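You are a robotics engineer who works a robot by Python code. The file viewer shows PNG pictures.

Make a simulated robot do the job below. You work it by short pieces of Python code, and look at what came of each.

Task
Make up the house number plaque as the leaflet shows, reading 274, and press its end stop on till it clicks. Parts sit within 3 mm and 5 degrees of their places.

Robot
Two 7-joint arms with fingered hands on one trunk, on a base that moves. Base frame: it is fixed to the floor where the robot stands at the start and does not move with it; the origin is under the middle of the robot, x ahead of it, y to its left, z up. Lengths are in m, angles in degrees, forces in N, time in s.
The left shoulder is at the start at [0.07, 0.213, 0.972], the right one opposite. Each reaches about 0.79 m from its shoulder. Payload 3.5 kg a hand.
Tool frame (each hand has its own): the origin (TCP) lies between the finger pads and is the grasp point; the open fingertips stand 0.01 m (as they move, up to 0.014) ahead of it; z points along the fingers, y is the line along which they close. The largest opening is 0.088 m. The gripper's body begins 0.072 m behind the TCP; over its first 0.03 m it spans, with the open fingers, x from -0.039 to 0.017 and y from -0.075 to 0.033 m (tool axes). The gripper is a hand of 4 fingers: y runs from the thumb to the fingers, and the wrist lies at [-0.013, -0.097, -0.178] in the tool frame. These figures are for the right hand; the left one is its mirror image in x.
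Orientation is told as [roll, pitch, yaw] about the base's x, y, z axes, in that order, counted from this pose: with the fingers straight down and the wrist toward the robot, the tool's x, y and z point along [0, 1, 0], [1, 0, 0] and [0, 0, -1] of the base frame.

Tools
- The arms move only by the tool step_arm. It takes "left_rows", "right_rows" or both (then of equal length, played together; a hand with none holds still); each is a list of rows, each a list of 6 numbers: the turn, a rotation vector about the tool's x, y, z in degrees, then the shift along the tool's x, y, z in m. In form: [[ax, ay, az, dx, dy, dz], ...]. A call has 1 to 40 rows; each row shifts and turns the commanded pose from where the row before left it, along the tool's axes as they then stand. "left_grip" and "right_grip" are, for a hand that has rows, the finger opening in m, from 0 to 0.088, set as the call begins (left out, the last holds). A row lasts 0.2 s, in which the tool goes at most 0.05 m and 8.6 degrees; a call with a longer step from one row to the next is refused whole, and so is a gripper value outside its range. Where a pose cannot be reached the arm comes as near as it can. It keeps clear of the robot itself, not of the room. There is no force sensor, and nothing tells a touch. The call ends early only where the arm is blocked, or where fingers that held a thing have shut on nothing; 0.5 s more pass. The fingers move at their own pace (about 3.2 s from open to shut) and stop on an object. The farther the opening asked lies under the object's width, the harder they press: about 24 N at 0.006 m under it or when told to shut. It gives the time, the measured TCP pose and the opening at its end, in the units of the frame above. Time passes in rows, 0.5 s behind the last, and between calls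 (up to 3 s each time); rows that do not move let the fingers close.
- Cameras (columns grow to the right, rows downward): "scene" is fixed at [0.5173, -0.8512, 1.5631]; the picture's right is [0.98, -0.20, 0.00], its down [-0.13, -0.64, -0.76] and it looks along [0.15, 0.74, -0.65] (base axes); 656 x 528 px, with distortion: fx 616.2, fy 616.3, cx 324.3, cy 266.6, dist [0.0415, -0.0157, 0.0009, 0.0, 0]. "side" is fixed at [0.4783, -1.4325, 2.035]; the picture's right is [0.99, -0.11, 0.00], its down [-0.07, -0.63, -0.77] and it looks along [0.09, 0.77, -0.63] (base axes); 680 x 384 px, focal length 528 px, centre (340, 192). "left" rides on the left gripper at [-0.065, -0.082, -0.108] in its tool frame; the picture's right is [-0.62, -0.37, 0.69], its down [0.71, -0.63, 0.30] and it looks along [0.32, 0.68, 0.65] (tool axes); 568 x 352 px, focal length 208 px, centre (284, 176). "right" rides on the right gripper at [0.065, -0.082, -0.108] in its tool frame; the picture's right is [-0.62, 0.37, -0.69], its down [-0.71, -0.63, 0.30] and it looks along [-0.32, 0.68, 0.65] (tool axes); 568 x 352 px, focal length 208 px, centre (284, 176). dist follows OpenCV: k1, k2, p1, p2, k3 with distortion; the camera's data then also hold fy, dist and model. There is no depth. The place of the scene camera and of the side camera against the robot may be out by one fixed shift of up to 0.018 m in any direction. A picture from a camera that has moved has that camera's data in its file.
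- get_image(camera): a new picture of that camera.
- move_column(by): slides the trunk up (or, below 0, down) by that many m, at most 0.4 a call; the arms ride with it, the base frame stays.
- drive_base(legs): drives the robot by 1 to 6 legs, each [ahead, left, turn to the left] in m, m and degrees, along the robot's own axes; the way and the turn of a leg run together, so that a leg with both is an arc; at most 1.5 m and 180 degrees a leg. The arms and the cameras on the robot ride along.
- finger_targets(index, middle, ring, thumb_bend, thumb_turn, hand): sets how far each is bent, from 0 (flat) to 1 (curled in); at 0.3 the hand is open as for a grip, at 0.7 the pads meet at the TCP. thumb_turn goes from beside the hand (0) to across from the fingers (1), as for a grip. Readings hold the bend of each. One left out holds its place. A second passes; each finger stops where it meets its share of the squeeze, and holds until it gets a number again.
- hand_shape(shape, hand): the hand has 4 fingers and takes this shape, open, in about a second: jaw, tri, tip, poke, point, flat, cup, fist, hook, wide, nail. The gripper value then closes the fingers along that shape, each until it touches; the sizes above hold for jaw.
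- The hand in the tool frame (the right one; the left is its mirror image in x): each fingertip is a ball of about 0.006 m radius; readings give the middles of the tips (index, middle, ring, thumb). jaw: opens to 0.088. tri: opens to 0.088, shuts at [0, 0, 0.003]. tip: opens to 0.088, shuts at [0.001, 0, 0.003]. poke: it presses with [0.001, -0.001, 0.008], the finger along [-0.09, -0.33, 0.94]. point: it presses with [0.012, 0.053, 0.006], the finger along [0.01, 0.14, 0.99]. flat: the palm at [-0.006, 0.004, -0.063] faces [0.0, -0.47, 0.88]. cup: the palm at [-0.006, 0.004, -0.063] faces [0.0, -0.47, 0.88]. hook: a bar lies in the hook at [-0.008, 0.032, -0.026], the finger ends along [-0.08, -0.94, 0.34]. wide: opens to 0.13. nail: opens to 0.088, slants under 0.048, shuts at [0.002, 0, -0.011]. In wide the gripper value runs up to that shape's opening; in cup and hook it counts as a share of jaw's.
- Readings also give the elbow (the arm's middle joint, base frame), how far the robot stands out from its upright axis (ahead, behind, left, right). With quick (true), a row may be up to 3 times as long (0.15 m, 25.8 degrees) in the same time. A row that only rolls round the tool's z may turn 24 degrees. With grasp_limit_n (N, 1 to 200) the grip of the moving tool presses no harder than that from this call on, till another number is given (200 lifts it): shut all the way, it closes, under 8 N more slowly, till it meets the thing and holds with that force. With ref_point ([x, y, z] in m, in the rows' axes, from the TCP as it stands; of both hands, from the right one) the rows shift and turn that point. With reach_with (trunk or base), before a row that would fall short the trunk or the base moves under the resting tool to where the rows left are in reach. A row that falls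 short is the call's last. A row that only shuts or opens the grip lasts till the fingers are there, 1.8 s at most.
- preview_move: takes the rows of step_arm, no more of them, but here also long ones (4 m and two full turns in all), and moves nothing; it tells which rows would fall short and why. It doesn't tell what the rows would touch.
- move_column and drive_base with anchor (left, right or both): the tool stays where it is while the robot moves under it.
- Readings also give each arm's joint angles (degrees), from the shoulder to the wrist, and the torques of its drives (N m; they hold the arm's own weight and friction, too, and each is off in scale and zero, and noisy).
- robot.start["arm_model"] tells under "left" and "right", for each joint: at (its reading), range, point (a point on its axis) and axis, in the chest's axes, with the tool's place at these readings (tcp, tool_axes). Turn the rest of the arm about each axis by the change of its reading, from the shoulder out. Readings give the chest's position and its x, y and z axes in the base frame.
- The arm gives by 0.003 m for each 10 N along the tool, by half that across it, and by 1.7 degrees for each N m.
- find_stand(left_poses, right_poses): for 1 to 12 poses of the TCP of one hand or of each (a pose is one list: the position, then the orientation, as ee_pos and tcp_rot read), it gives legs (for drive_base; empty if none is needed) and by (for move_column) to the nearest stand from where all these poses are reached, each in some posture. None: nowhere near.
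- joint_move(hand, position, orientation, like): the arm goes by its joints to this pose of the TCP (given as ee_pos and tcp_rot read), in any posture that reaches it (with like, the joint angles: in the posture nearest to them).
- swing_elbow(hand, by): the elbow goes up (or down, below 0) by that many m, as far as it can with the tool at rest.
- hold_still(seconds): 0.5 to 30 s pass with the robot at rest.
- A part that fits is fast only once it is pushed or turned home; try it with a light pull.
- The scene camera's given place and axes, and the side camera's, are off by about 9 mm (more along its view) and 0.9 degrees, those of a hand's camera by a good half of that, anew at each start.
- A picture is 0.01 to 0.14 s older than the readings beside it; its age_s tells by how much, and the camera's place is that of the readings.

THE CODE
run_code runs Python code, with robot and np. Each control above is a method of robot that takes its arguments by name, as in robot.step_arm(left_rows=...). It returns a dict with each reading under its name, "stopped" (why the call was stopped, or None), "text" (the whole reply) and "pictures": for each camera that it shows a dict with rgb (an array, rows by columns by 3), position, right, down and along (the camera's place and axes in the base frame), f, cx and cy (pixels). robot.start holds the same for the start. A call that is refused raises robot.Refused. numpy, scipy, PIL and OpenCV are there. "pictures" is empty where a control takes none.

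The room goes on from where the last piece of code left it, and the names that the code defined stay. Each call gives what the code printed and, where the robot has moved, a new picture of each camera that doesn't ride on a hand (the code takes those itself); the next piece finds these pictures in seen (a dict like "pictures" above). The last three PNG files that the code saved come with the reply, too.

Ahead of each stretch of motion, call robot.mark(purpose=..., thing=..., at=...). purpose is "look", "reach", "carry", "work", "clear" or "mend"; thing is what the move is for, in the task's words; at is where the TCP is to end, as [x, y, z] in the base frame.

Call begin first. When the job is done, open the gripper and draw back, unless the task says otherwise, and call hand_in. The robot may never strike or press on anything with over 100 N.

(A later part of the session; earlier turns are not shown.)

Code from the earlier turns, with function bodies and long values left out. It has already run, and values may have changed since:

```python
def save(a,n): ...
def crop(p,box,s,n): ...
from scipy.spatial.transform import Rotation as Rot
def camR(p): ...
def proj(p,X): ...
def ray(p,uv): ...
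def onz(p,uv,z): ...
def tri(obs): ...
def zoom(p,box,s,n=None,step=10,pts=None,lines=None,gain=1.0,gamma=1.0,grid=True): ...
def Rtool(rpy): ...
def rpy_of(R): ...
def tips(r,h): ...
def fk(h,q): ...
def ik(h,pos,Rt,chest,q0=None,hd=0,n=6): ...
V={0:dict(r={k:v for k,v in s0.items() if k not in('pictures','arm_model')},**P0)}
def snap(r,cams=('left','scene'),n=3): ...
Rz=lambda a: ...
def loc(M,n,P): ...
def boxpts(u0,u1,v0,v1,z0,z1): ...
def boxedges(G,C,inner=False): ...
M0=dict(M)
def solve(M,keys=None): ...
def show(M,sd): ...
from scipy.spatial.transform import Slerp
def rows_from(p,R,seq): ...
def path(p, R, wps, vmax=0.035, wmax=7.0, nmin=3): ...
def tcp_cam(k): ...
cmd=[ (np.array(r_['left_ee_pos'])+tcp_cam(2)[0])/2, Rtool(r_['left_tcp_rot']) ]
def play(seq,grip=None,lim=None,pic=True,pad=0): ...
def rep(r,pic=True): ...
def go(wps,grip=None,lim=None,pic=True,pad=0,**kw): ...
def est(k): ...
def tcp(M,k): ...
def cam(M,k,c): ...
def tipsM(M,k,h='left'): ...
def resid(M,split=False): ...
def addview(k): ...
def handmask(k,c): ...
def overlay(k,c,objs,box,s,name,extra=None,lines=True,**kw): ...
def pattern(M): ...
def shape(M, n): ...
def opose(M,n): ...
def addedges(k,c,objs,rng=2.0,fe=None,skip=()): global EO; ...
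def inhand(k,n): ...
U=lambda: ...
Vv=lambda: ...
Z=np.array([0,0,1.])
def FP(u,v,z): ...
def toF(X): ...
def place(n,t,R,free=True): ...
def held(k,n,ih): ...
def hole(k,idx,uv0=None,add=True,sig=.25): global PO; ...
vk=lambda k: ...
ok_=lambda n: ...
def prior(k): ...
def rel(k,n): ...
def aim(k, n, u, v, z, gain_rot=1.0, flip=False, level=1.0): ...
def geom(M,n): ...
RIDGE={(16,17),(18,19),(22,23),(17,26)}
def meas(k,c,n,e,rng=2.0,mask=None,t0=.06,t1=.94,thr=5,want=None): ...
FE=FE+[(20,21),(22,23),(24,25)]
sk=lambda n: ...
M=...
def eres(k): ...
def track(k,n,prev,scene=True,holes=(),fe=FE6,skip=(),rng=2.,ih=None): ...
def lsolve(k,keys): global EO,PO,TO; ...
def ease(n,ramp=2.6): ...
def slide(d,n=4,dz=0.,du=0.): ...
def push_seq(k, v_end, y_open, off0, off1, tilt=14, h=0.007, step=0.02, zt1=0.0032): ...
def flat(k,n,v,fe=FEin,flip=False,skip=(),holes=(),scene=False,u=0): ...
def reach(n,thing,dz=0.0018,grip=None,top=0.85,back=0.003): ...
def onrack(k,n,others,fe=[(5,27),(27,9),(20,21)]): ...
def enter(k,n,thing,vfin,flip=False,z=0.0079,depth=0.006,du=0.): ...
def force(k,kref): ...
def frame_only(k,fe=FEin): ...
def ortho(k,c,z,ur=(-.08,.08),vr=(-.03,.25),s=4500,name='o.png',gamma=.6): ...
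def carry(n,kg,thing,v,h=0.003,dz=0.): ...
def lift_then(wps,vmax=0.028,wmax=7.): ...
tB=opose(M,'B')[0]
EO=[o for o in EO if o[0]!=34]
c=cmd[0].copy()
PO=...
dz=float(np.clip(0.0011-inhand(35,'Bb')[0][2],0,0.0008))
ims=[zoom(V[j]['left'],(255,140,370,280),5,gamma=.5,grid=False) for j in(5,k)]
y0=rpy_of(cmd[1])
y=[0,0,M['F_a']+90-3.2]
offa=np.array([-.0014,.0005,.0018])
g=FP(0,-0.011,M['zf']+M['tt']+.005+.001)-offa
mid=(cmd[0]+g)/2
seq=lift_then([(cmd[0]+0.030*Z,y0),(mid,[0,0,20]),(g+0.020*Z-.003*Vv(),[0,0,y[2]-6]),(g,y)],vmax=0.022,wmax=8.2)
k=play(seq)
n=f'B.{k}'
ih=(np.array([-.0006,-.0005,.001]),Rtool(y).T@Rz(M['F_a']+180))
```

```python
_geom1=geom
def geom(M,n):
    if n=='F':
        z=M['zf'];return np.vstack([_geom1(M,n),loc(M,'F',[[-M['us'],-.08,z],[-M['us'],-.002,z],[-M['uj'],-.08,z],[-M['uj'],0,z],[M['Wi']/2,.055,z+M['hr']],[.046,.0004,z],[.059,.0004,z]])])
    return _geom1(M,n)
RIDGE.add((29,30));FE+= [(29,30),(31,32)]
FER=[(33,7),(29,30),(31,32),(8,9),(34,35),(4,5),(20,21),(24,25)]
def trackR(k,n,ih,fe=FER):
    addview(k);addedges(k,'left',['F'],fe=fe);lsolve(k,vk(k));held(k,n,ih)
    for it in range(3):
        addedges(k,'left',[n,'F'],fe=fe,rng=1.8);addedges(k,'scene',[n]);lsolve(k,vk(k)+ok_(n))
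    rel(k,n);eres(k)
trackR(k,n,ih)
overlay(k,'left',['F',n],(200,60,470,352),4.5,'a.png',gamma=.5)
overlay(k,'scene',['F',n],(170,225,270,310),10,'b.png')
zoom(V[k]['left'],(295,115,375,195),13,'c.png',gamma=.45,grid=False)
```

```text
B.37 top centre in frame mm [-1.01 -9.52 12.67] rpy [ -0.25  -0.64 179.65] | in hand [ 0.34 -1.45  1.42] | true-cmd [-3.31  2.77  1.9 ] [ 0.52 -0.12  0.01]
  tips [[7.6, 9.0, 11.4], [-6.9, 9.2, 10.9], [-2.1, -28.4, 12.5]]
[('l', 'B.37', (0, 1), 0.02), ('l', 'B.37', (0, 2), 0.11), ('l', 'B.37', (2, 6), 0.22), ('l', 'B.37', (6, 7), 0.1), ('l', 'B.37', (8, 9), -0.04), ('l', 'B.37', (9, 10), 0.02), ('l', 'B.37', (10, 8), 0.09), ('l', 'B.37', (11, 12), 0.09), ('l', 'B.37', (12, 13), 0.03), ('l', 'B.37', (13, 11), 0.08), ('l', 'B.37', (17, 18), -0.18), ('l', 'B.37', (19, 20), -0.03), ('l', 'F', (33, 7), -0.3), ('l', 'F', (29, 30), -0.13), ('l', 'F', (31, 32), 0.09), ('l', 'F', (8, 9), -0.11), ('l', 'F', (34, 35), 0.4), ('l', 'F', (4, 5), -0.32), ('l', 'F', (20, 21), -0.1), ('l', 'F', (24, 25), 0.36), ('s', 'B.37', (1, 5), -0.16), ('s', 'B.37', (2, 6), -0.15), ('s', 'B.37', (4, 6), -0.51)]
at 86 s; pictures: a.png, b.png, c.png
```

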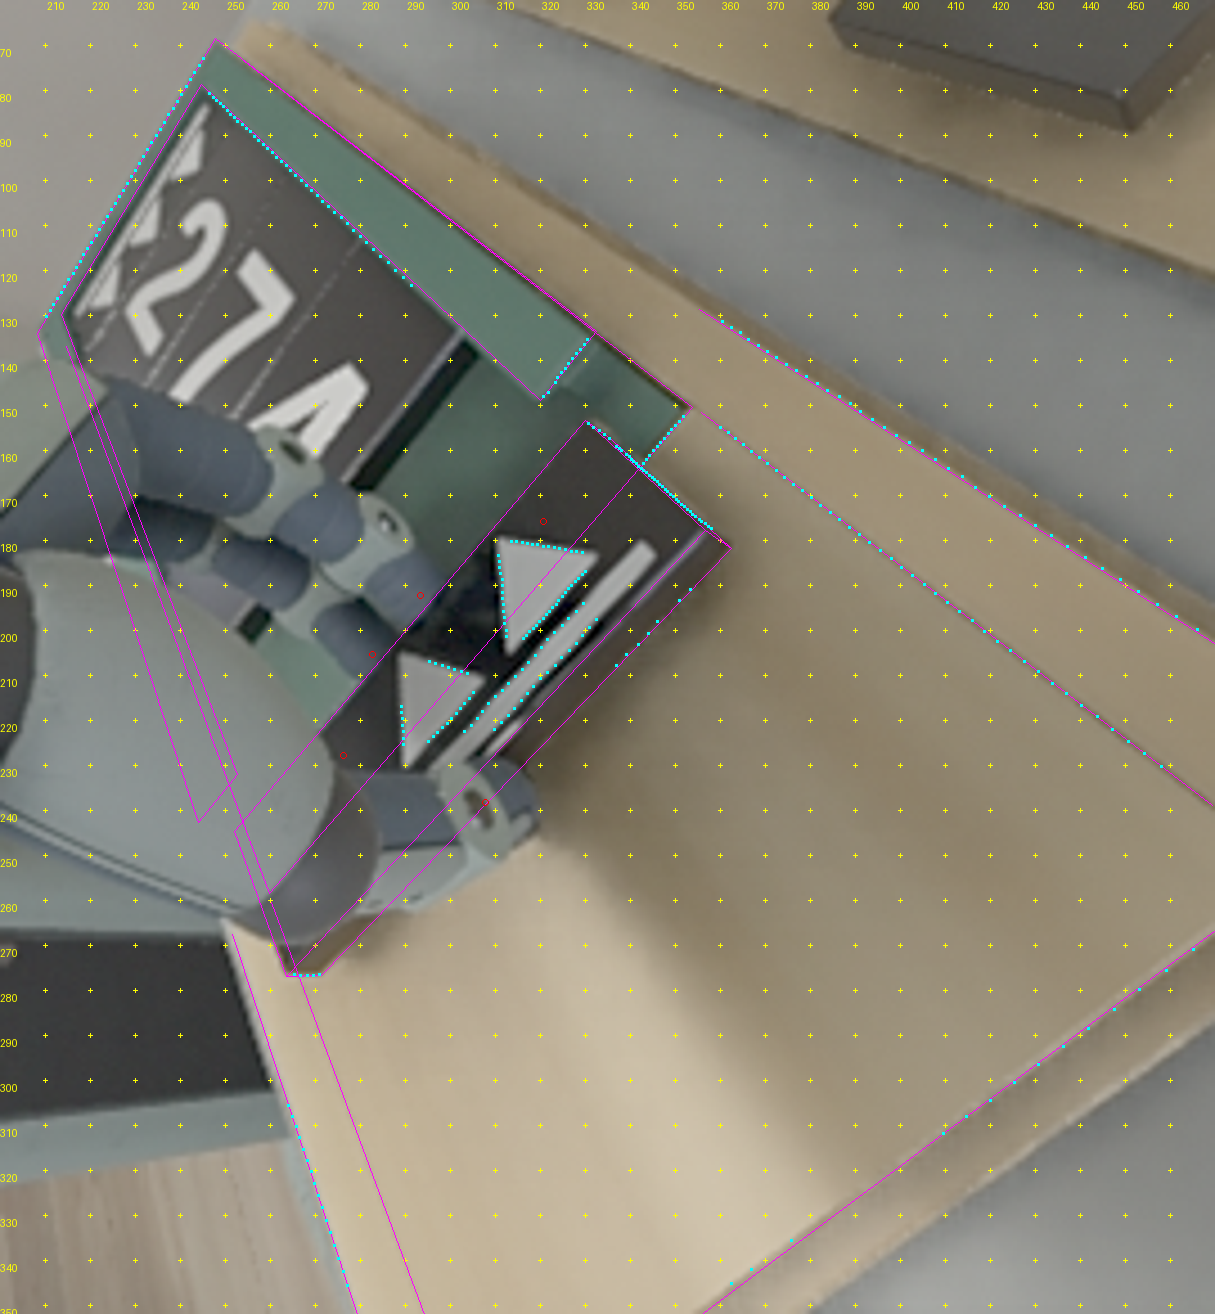

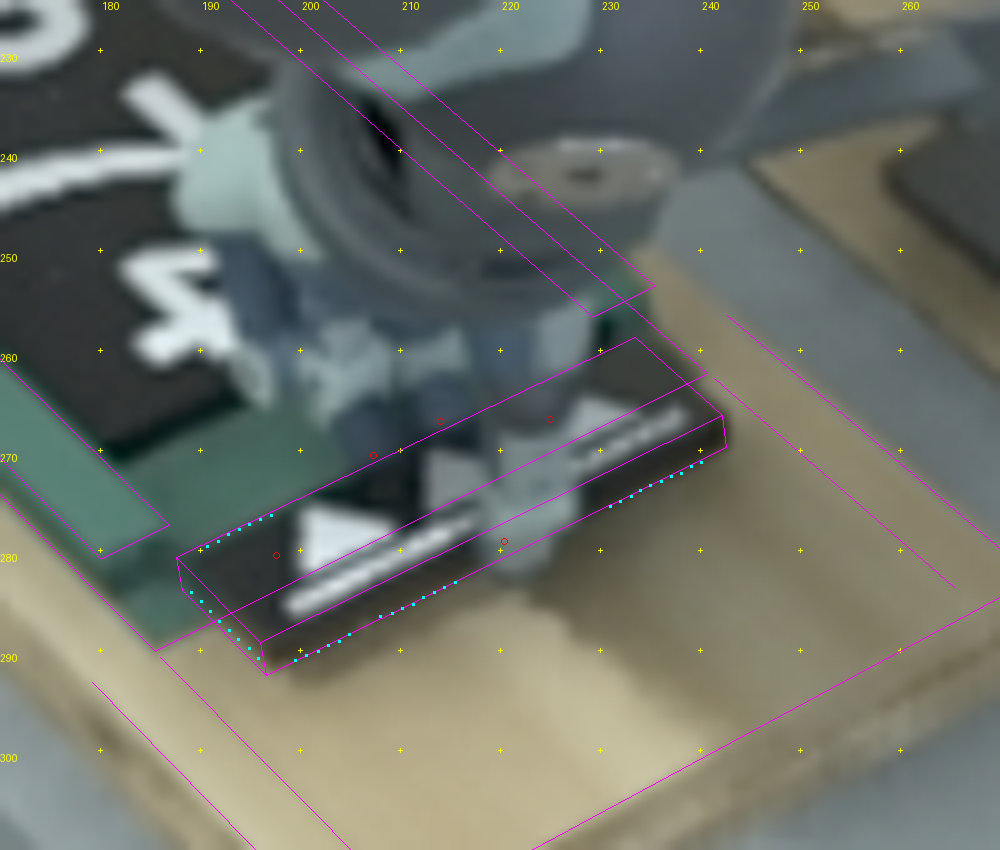

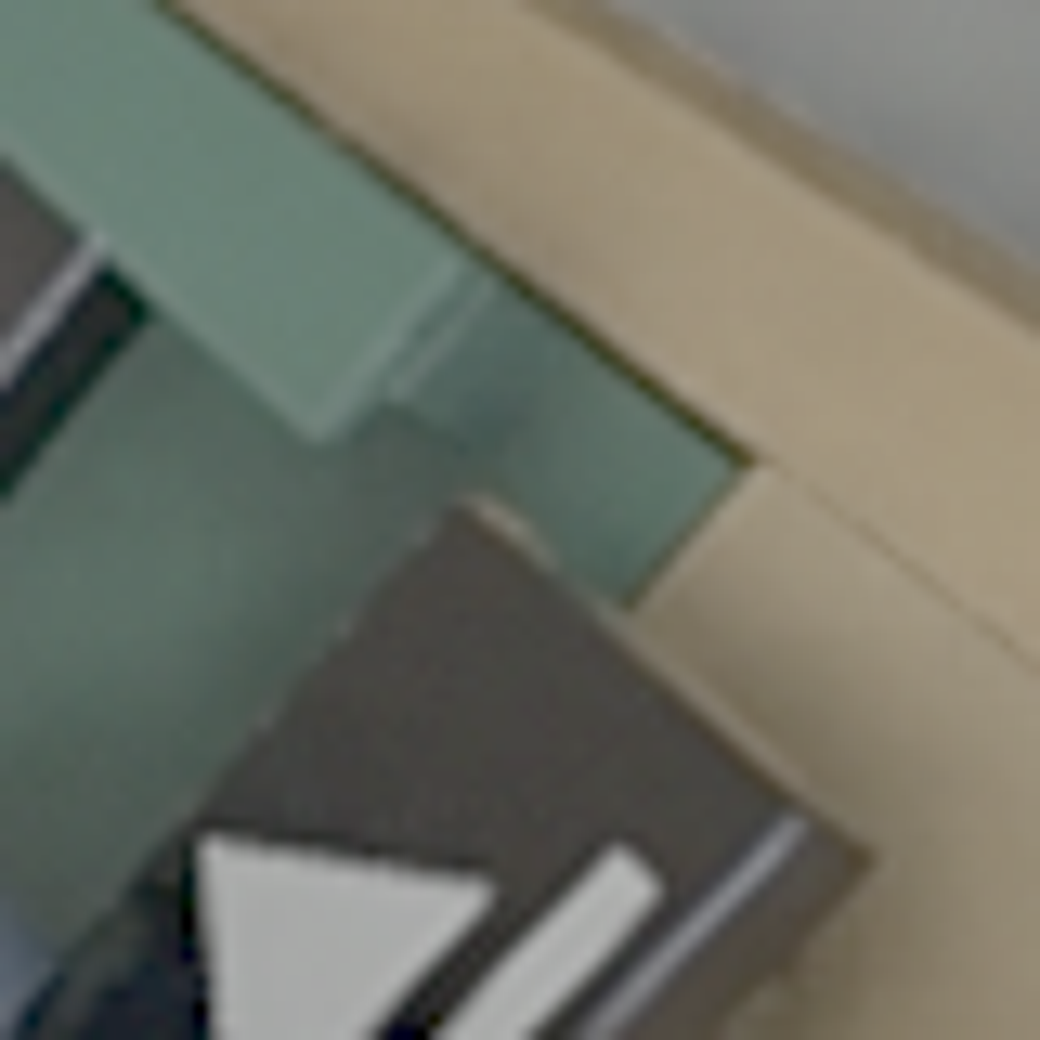

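```python
k0,n0=k,n
k=enter(k0,n0,'second border tile',0.033,flip=True,du=-0.0004,depth=0.0065,z=0.0080);n=f'B.{k}'
trackR(k,n,inhand(k0,n0));print(force(k,[k0]));print((toF(geom(M,n))[[1,5]]*1e3).round(1))
overlay(k,'left',['F',n],(220,90,420,310),5,'a.png',gamma=.5)
overlay(k,'scene',['F',n],(170,225,270,310),10,'b.png')
```

```text
view 38 t 88.0 cmd [0.4857 0.0374 0.8064] [ -0.5   0.2 116. ] | read-cmd mm [-0.9  1.7  1.4] cam-cmd [-2.4  1.4  2.3] rot [-0.1, 0.0, 115.7] open 0.0255 stop None
   tips [[-0.0072, 0.0175, 0.0027], [0.0072, 0.0169, 0.0033], [0.0208, -0.0039, -0.0551], [-0.0007, -0.0195, 0.002]] bend [0.59, 0.6, 1.0, 0.57, 1.0]
   q [112.5, 8.6, 32.9, 97.3, 68.6, -38.4, 117.9] tq [14.98, 0.2, 2.63, -1.4, 0.87, -0.13, 0.0] chest z 1.1216
B.38 top centre in frame mm [0.06 6.81 8.08] rpy [   0.02    0.13 -178.49] | in hand [-0.43 -1.76  1.11] | true-cmd [-3.39  2.31  1.66] [ 0.11  0.03 -0.41]
  tips [[7.9, 25.6, 6.5], [-6.5, 25.9, 5.8], [-0.7, -10.9, 7.3]]
[('l', 'B.38', (0, 2), 0.09), ('l', 'B.38', (2, 6), 0.11), ('l', 'B.38', (6, 7), 0.11), ('l', 'B.38', (8, 9), 0.04), ('l', 'B.38', (9, 10), 0.02), ('l', 'B.38', (10, 8), 0.07), ('l', 'B.38', (11, 12), -0.01), ('l', 'B.38', (12, 13), 0.05), ('l', 'B.38', (13, 11), 0.09), ('l', 'B.38', (17, 18), -0.16), ('l', 'B.38', (19, 20), -0.04), ('l', 'F', (33, 7), -0.16), ('l', 'F', (29, 30), -0.15), ('l', 'F', (31, 32), -0.38), ('l', 'F', (8, 9), -0.12), ('l', 'F', (34, 35), 0.8), ('l', 'F', (4, 5), -0.19), ('l', 'F', (20, 21), -0.12), ('l', 'F', (24, 25), 0.47), ('s', 'B.38', (1, 5), -0.1), ('s', 'B.38', (2, 6), 0.05), ('s', 'B.38', (4, 6), -0.42)]
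[ 0.  -0.4 -0.5]
[[ 49.2  22.8   8.2]
 [-49.8  20.2   8. ]]
at 88 s; pictures: scene, side, a.png, b.png
```

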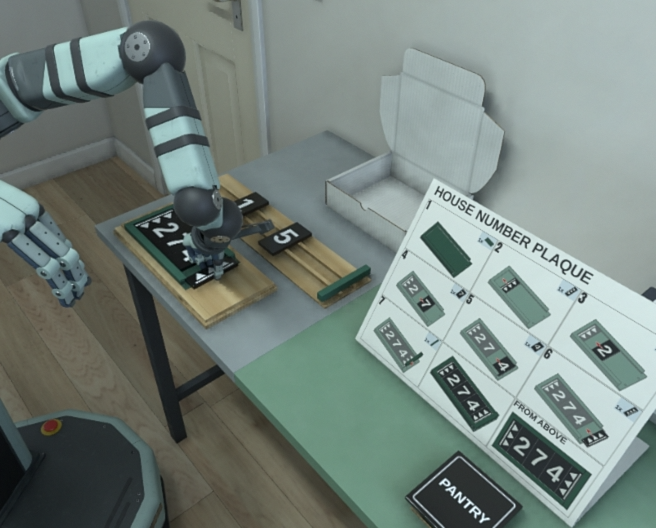

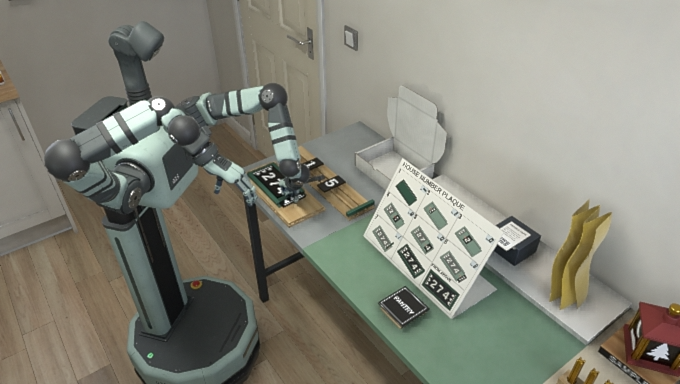

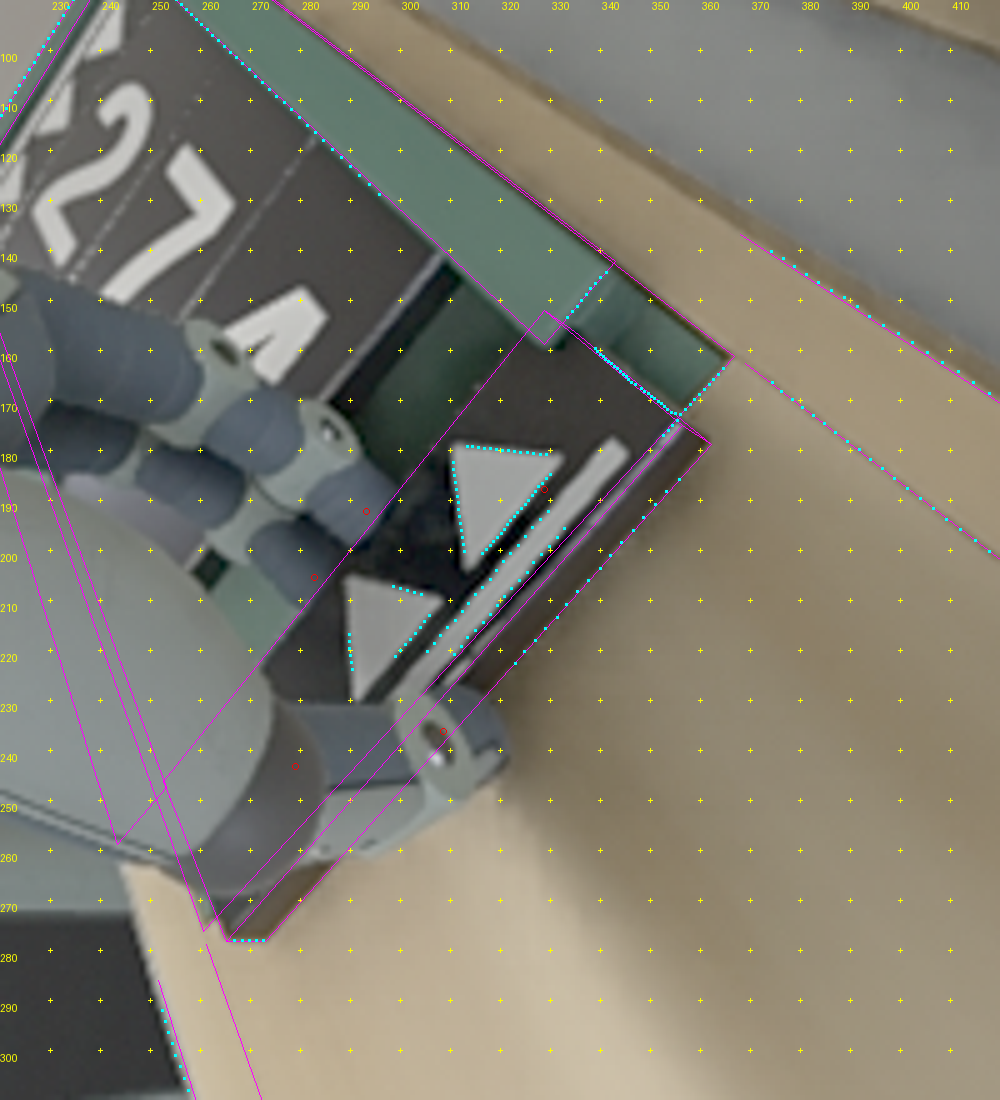

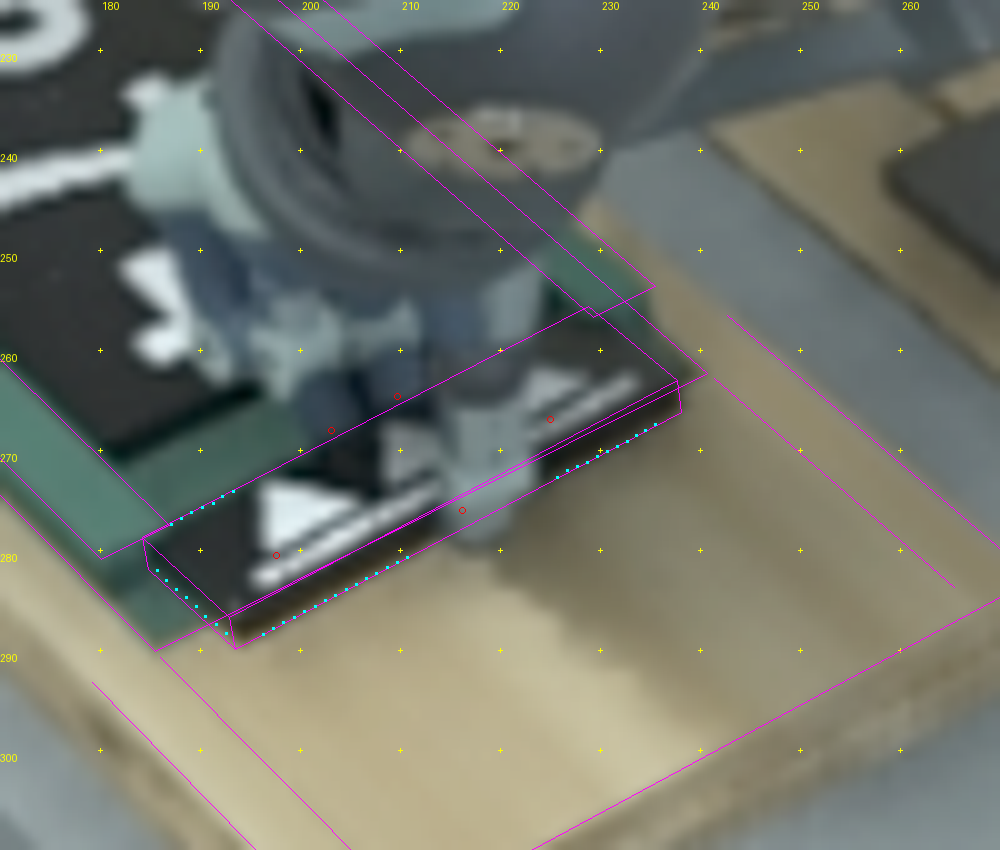

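```python
R1=Rz(-0.8)@cmd[1]
k=play([(cmd[0]+0.003*Vv()+0.0002*Z,R1)],pic=False)
offb=np.array([-.0033,.0022,.0018]);Rl=Rtool([0,0,M['F_a']+90-1.5])
th0=toF(cmd[0]+offb+cmd[1]@[0,-.0198,.0022]);print(th0)
seq=[]
for tilt,yy,vv in[(0.5,-.0225,th0[1]-.003),(4,-.0248,th0[1]-.006),(11,-.0248,th0[1]-.005),(17,-.0248,th0[1]-.001),(18,-.0248,th0[1]+.006),(18,-.0248,.005),(18,-.0248,.0095),(18,-.0248,.012),(18,-.0248,.013)]:
    R=Slerp([0,1],Rot.from_matrix([cmd[1],Rot.from_rotvec(np.radians(18)*U()).as_matrix()@Rl]))(tilt/18).as_matrix()
    seq.append((FP(-.0003,vv,M['zf']+.0080)-R@[0,yy,.0025]-offb,R))
print([(toF(p+offb+R@[0,.0242,.003])*1e3).round(0).tolist() for p,R in seq])
k=play(seq,grip=0.036);n=f'B.{k}'
addview(k)
for it in range(2): addedges(k,'left',['F'],fe=FER,rng=2.5);lsolve(k,vk(k))
print('tips',(toF(tipsM(M,k)[[0,1,3]])*1e3).round(1).tolist());eres(k)
ortho(k,'left',0.008)
zoom(V[k]['left'],(200,60,420,320),5,'b.png',gamma=.5,grid=False)
```

```text
view 39 t 88.5 cmd [0.4843 0.04   0.8066] [ -0.5   0.2 115.2] | read-cmd mm [-1.8  1.7  2.7] cam-cmd [-1.4  3.2  3.4] rot [-0.2, -0.1, 115.2] open 0.0253 stop None
   tips [[-0.0072, 0.0175, 0.0027], [0.0072, 0.0169, 0.0033], [0.0208, -0.0039, -0.0551], [0.0008, -0.0202, 0.0018]] bend [0.59, 0.6, 1.0, 0.57, 1.0]
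   q [112.9, 9.1, 32.9, 98.4, 68.5, -37.8, 118.0] tq [14.92, 0.04, 2.61, -1.36, 0.8, -0.14, -0.01] chest z 1.1215
[-0.0015 -0.0083  0.0074]
[[3.0, 35.0, 8.0], [2.0, 35.0, 11.0], [2.0, 35.0, 17.0], [1.0, 38.0, 22.0], [1.0, 44.0, 23.0], [1.0, 52.0, 23.0], [1.0, 56.0, 23.0], [1.0, 59.0, 23.0], [1.0, 60.0, 23.0]]
view 40 t 90.8 cmd [0.4731 0.0616 0.8151] [  0.5 -18.  117.3] | read-cmd mm [-0.7  0.3  2.6] cam-cmd [-1.   1.8  2.8] rot [0.7, -18.3, 116.9] open 0.0365 stop None
   tips [[-0.0066, 0.0237, 0.0031], [0.007, 0.0243, 0.0045], [0.0216, -0.0052, -0.0509], [0.0009, -0.0264, 0.0019]] bend [0.54, 0.53, 0.98, 0.52, 1.0]
   q [107.9, -9.0, 15.8, 86.0, 70.2, -59.9, 107.3] tq [14.8, 0.85, 0.65, -1.6, 0.99, -0.14, 0.03] chest z 1.1221
tips [[7.7, 59.4, 23.0], [-5.9, 60.8, 22.0], [-1.4, 11.7, 8.5]]
[('l', 'F', (33, 7), -0.17), ('l', 'F', (29, 30), -0.29), ('l', 'F', (31, 32), 0.09), ('l', 'F', (8, 9), -0.13), ('l', 'F', (34, 35), 0.07), ('l', 'F', (24, 25), 0.37)]
at 91 s; pictures: scene, side, o.png, b.png
```

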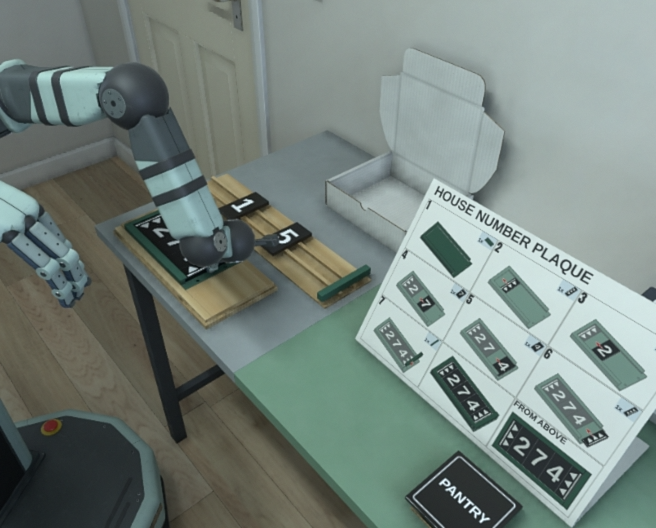

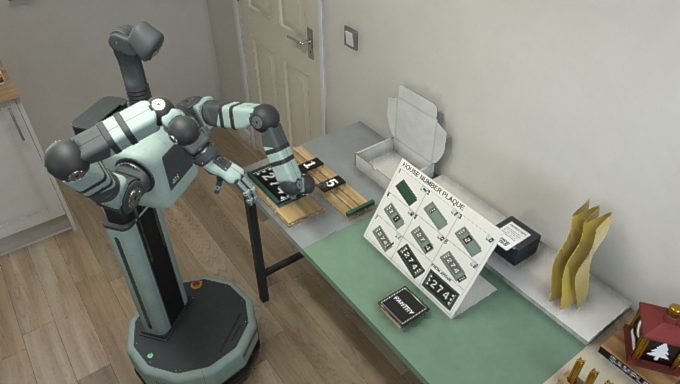

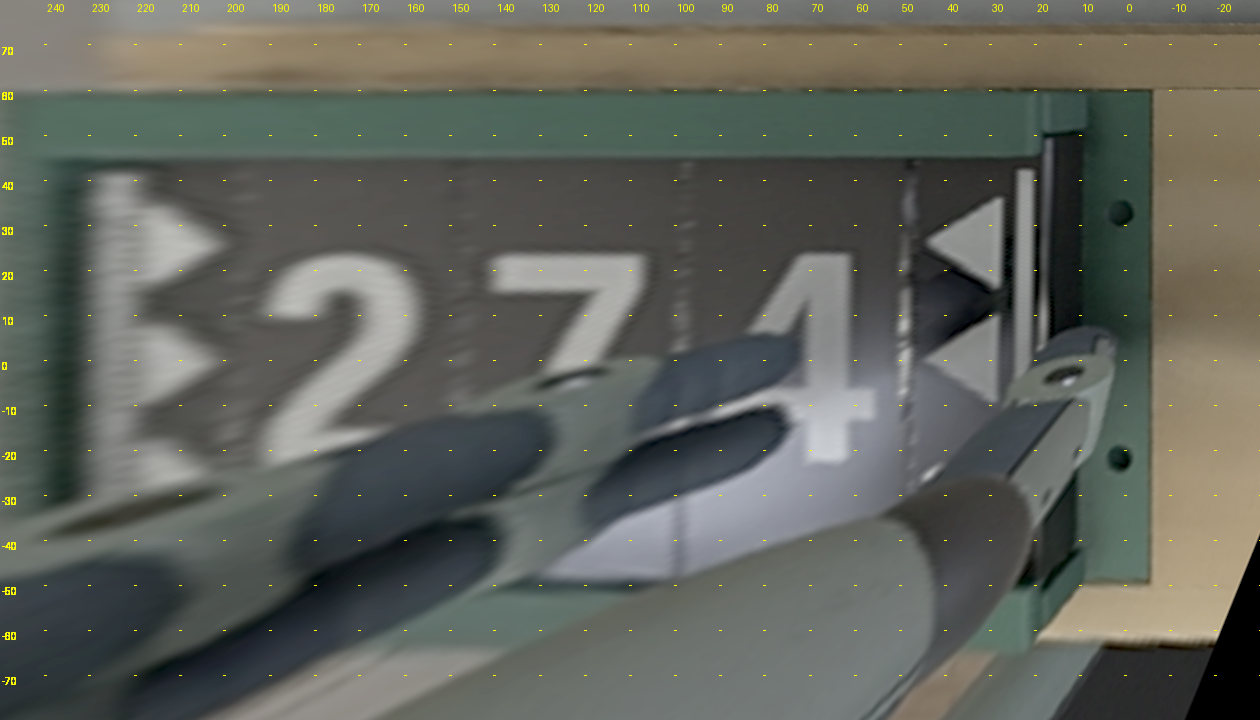

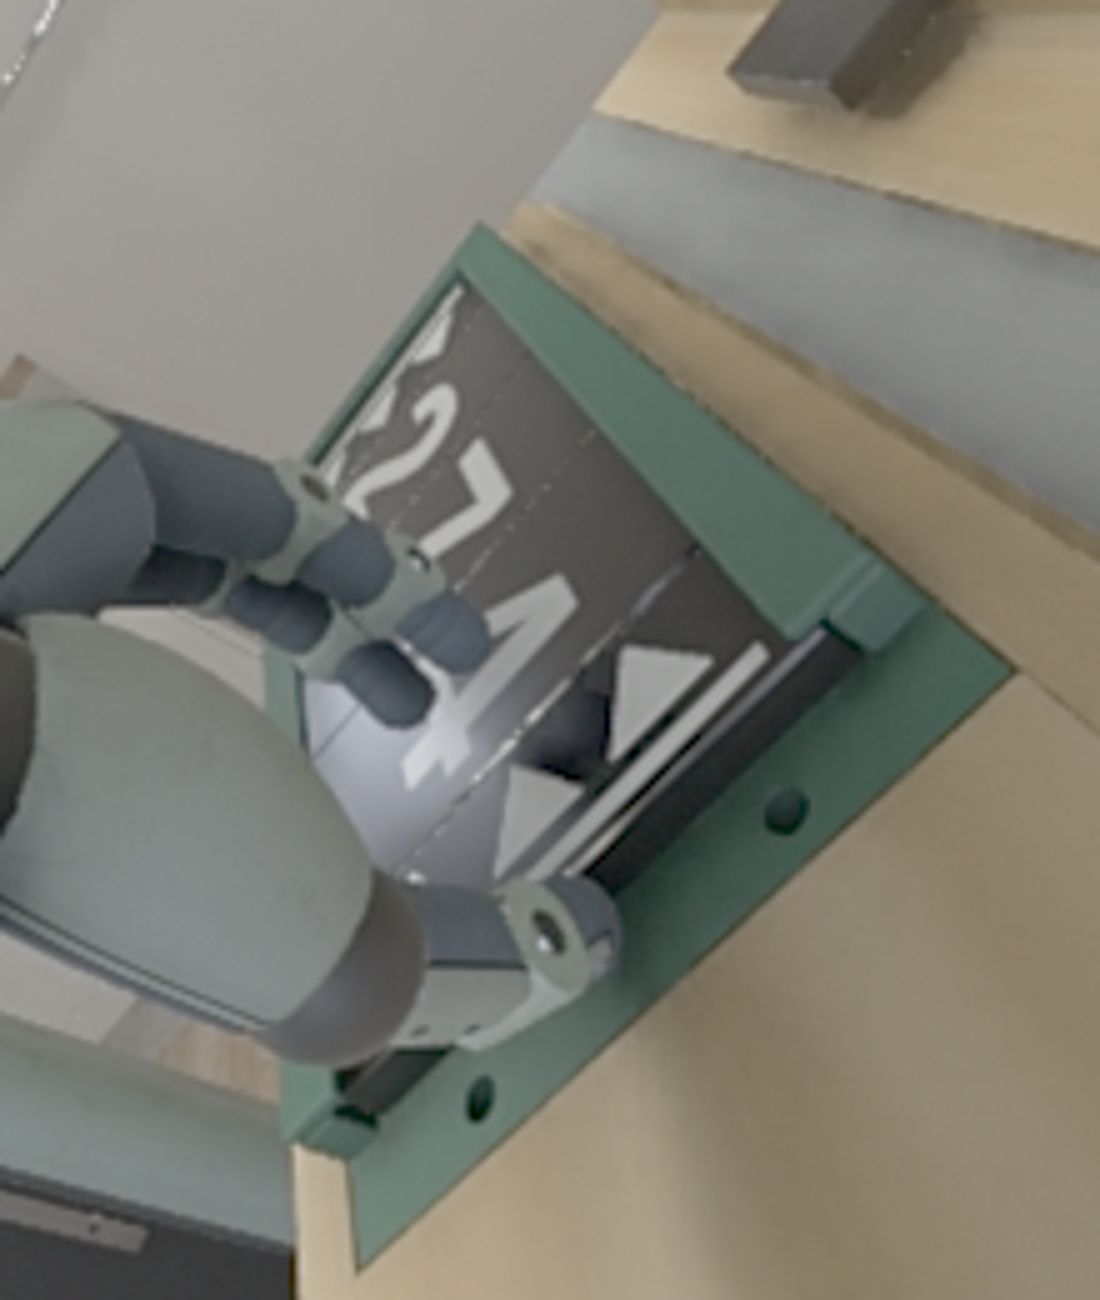

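```python
p=cam(M,40,'left')
for h in(12,13): print(toF(onz(p,hole(40,h,add=False),M['zf']))*1e3)
EO=[o for o in EO if o[0] not in(35,40)];PO=[o for o in PO if o[0]!=35]
tS=opose(M,'S')[0];offr=np.array([-.0021,.0008,.0007]);g=tS-0.0003*U()-0.0002*Z-offr;y=[0,0,M['S_a']-90];a=rpy_of(cmd[1])
robot.mark(purpose='reach',thing='end stop',at=tS.tolist())
mid=(cmd[0]+g)/2;mid[2]=.858
seq=path(cmd[0],cmd[1],[(cmd[0]-0.004*Vv()+0.003*Z,a),(cmd[0]-0.012*Vv()+0.024*Z,[0,-11,a[2]-2]),(mid,[0,0,15]),(g+0.026*Z,[0,0,y[2]+2]),(g,y)],vmax=0.024,wmax=8.2);print(len(seq))
k=play(seq,grip=0.028)
onrack(k,'S',[],fe=[(20,21)]);print(est(k)[0],tS)
overlay(k,'left',['F','S'],(220,100,400,290),6,'a.png',gamma=.5)
overlay(k,'scene',['S'],(290,220,385,315),11,'b.png',gamma=.6)
```

```text
hole 40 12 [296.0127 279.8498] r 3.03 mad 0.1
[-29.1915   8.6138   0.    ]
hole 40 13 [357.3096 222.3396] r 3.08 mad 0.07
[30.2416  8.2482  0.    ]
27
view 41 t 97.3 cmd [ 0.7224 -0.0393  0.8087] [  0.    0.  -61.2] | read-cmd mm [-3.2  0.7  0.5] cam-cmd [-2.3  2.2  1.4] rot [0.0, 0.3, -61.1] open 0.0265 stop None
   tips [[-0.0068, 0.02, 0.0021], [0.0067, 0.0199, 0.0032], [0.0214, -0.0055, -0.0455], [0.0004, -0.0202, 0.0026]] bend [0.57, 0.58, 0.95, 0.58, 1.0]
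   q [106.7, 19.2, 1.3, 62.4, -25.3, -19.9, -43.7] tq [16.94, -2.24, 1.27, -4.18, -0.54, 0.32, -0.03] chest z 1.1216
in hand [-0.48  0.46  0.3 ] true-cmd [-1.64  1.58  1.2 ]
[('l', 'S', (0, 1), 0.19), ('l', 'S', (0, 2), 0.15), ('l', 'S', (1, 5), -0.03)]
[ 0.7197 -0.0379  0.8097] [ 0.7206 -0.0384  0.8096]
at 97 s; pictures: scene, side, a.png, b.png
```

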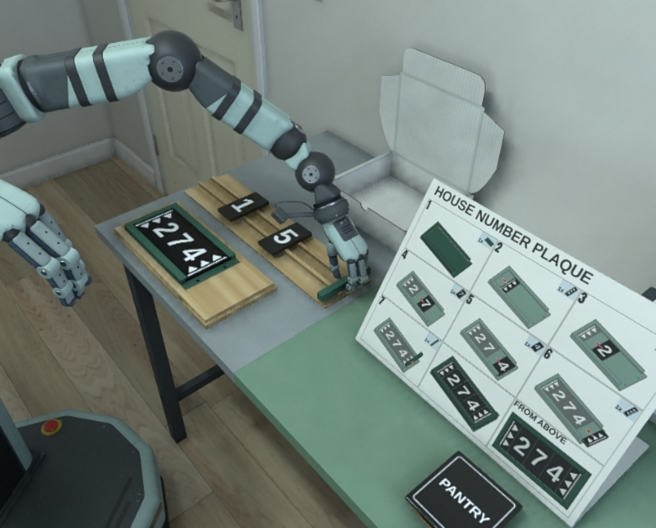

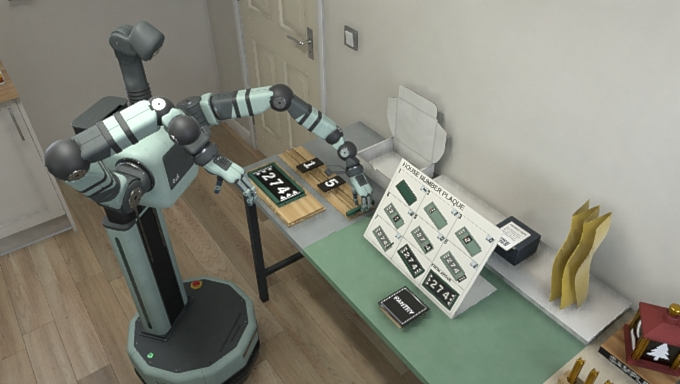

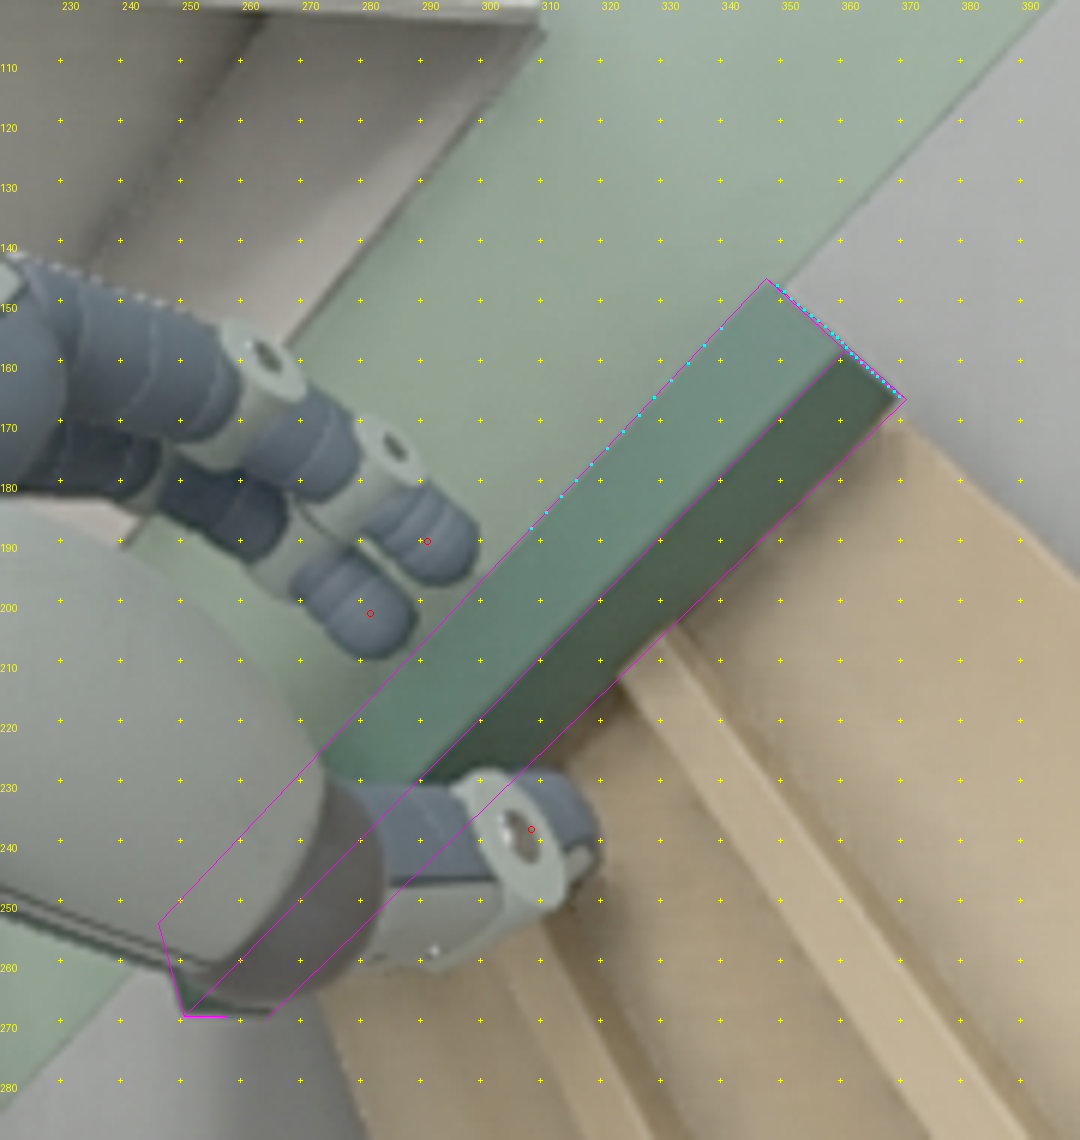

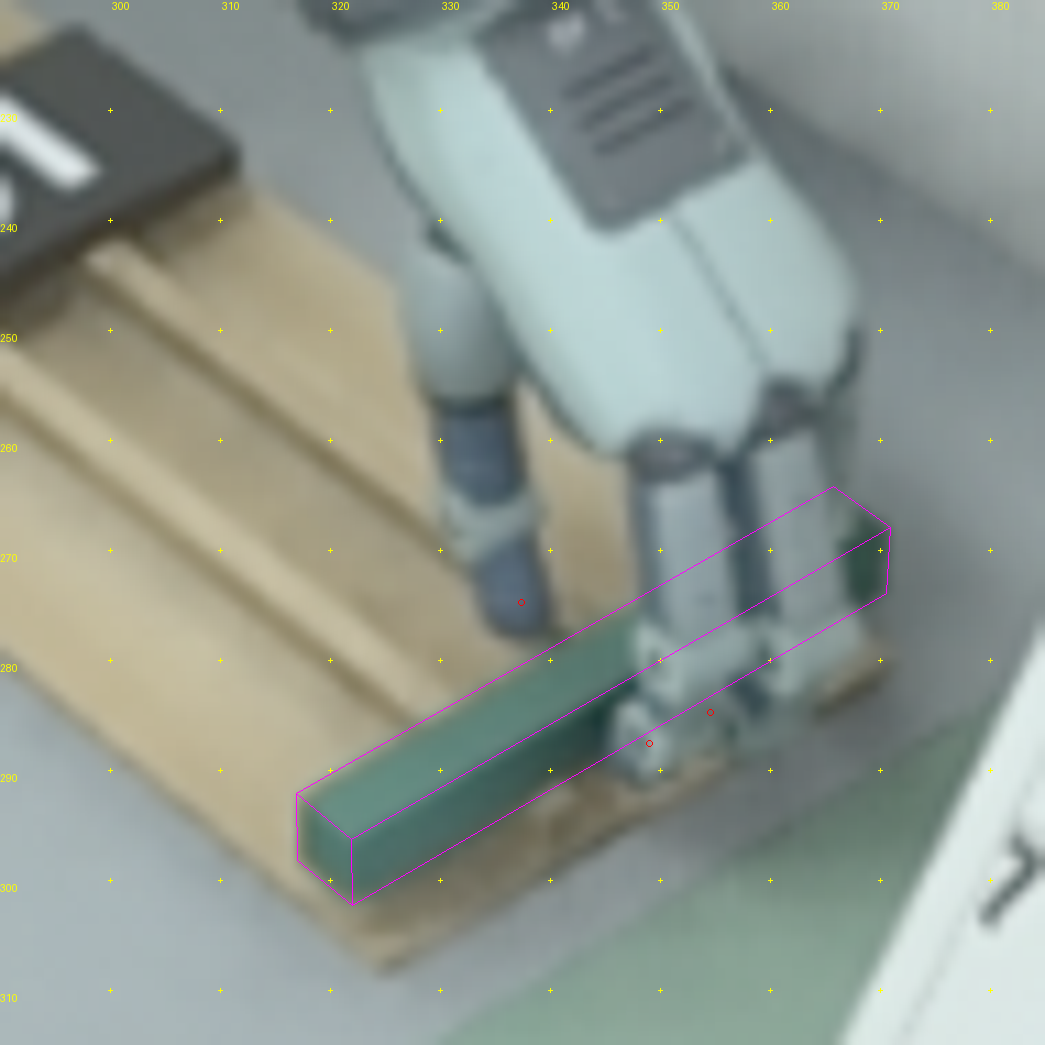

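```python
k=play([(cmd[0]-0.0004*Z,cmd[1])],grip=0.0,lim=12,pad=4)
print(force(k,[41]))
assert 0.006<V[k]['r']['left_opening']<0.016
y=[0,0,M['F_a']-90];offa=np.array([-.0016,.0010,.0020])
g=FP(0,0.005,M['zf']+M['hS']+.0125)-offa
robot.mark(purpose='carry',thing='end stop',at=FP(0,0.0085,M['zf']+M['hS']+.005).tolist())
mid=(cmd[0]+g)/2;mid[2]=.848
k=play(lift_then([(cmd[0]+0.026*Z,y),(mid,y),(g+0.012*Z-.002*Vv(),y),(g,y)],vmax=0.026));n=f'S.{k}'
ih=(np.array([-.0005,-.001,.0003]),Rtool(y).T@Rz(M['F_a']));addview(k)
FES=[(5,27),(4,5),(16,17),(20,21),(22,23),(24,25),(3,28)]
for it in range(2): addedges(k,'left',['F'],fe=FES,rng=2.5);lsolve(k,vk(k))
held(k,n,ih);eres(k)
overlay(k,'left',['F',n],(220,100,420,310),6,'a.png',gamma=.5)
overlay(k,'scene',['F',n],(170,225,270,310),11,'b.png')
zoom(V[k]['left'],(220,100,420,310),6,'c.png',gamma=.5,grid=False)
```

```text
view 42 t 99.5 cmd [ 0.7224 -0.0393  0.8083] [  0.    0.  -61.2] | read-cmd mm [-1.9  0.9  0.9] cam-cmd [-0.9  1.3  1.6] rot [0.0, 0.3, -61.1] open 0.01 stop None
   tips [[-0.0071, 0.0117, 0.0029], [0.0074, 0.0107, 0.0034], [0.0209, -0.0054, -0.0533], [0.0006, -0.0116, 0.0019]] bend [0.66, 0.66, 1.0, 0.66, 1.0]
   q [106.4, 19.1, 1.4, 62.1, -25.3, -20.0, -43.7] tq [16.93, -1.79, 1.58, -4.38, -0.63, 0.3, -0.01] chest z 1.1216
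[ 0.2 -0.1 -0.6]
view 43 t 102.9 cmd [0.4859 0.0357 0.8243] [  0.    0.  -61.1] | read-cmd mm [-2.  -0.1  1.9] cam-cmd [-1.8  1.5  3. ] rot [-0.2, 0.3, -61.1] open 0.01 stop None
   tips [[-0.0071, 0.0117, 0.0029], [0.0074, 0.0107, 0.0034], [0.0214, -0.0039, -0.0554], [0.0006, -0.0116, 0.0019]] bend [0.66, 0.66, 1.0, 0.66, 1.0]
   q [134.8, 25.2, -16.5, 131.5, -29.8, 14.6, -72.5] tq [10.57, -3.57, 1.46, -0.72, -0.99, 0.13, -0.02] chest z 1.1213
[('l', 'F', (16, 17), 0.03), ('l', 'F', (20, 21), 0.02), ('l', 'F', (22, 23), -0.11), ('l', 'F', (3, 28), 0.05)]
at 103 s; pictures: scene, side, a.png, b.png, c.png
```

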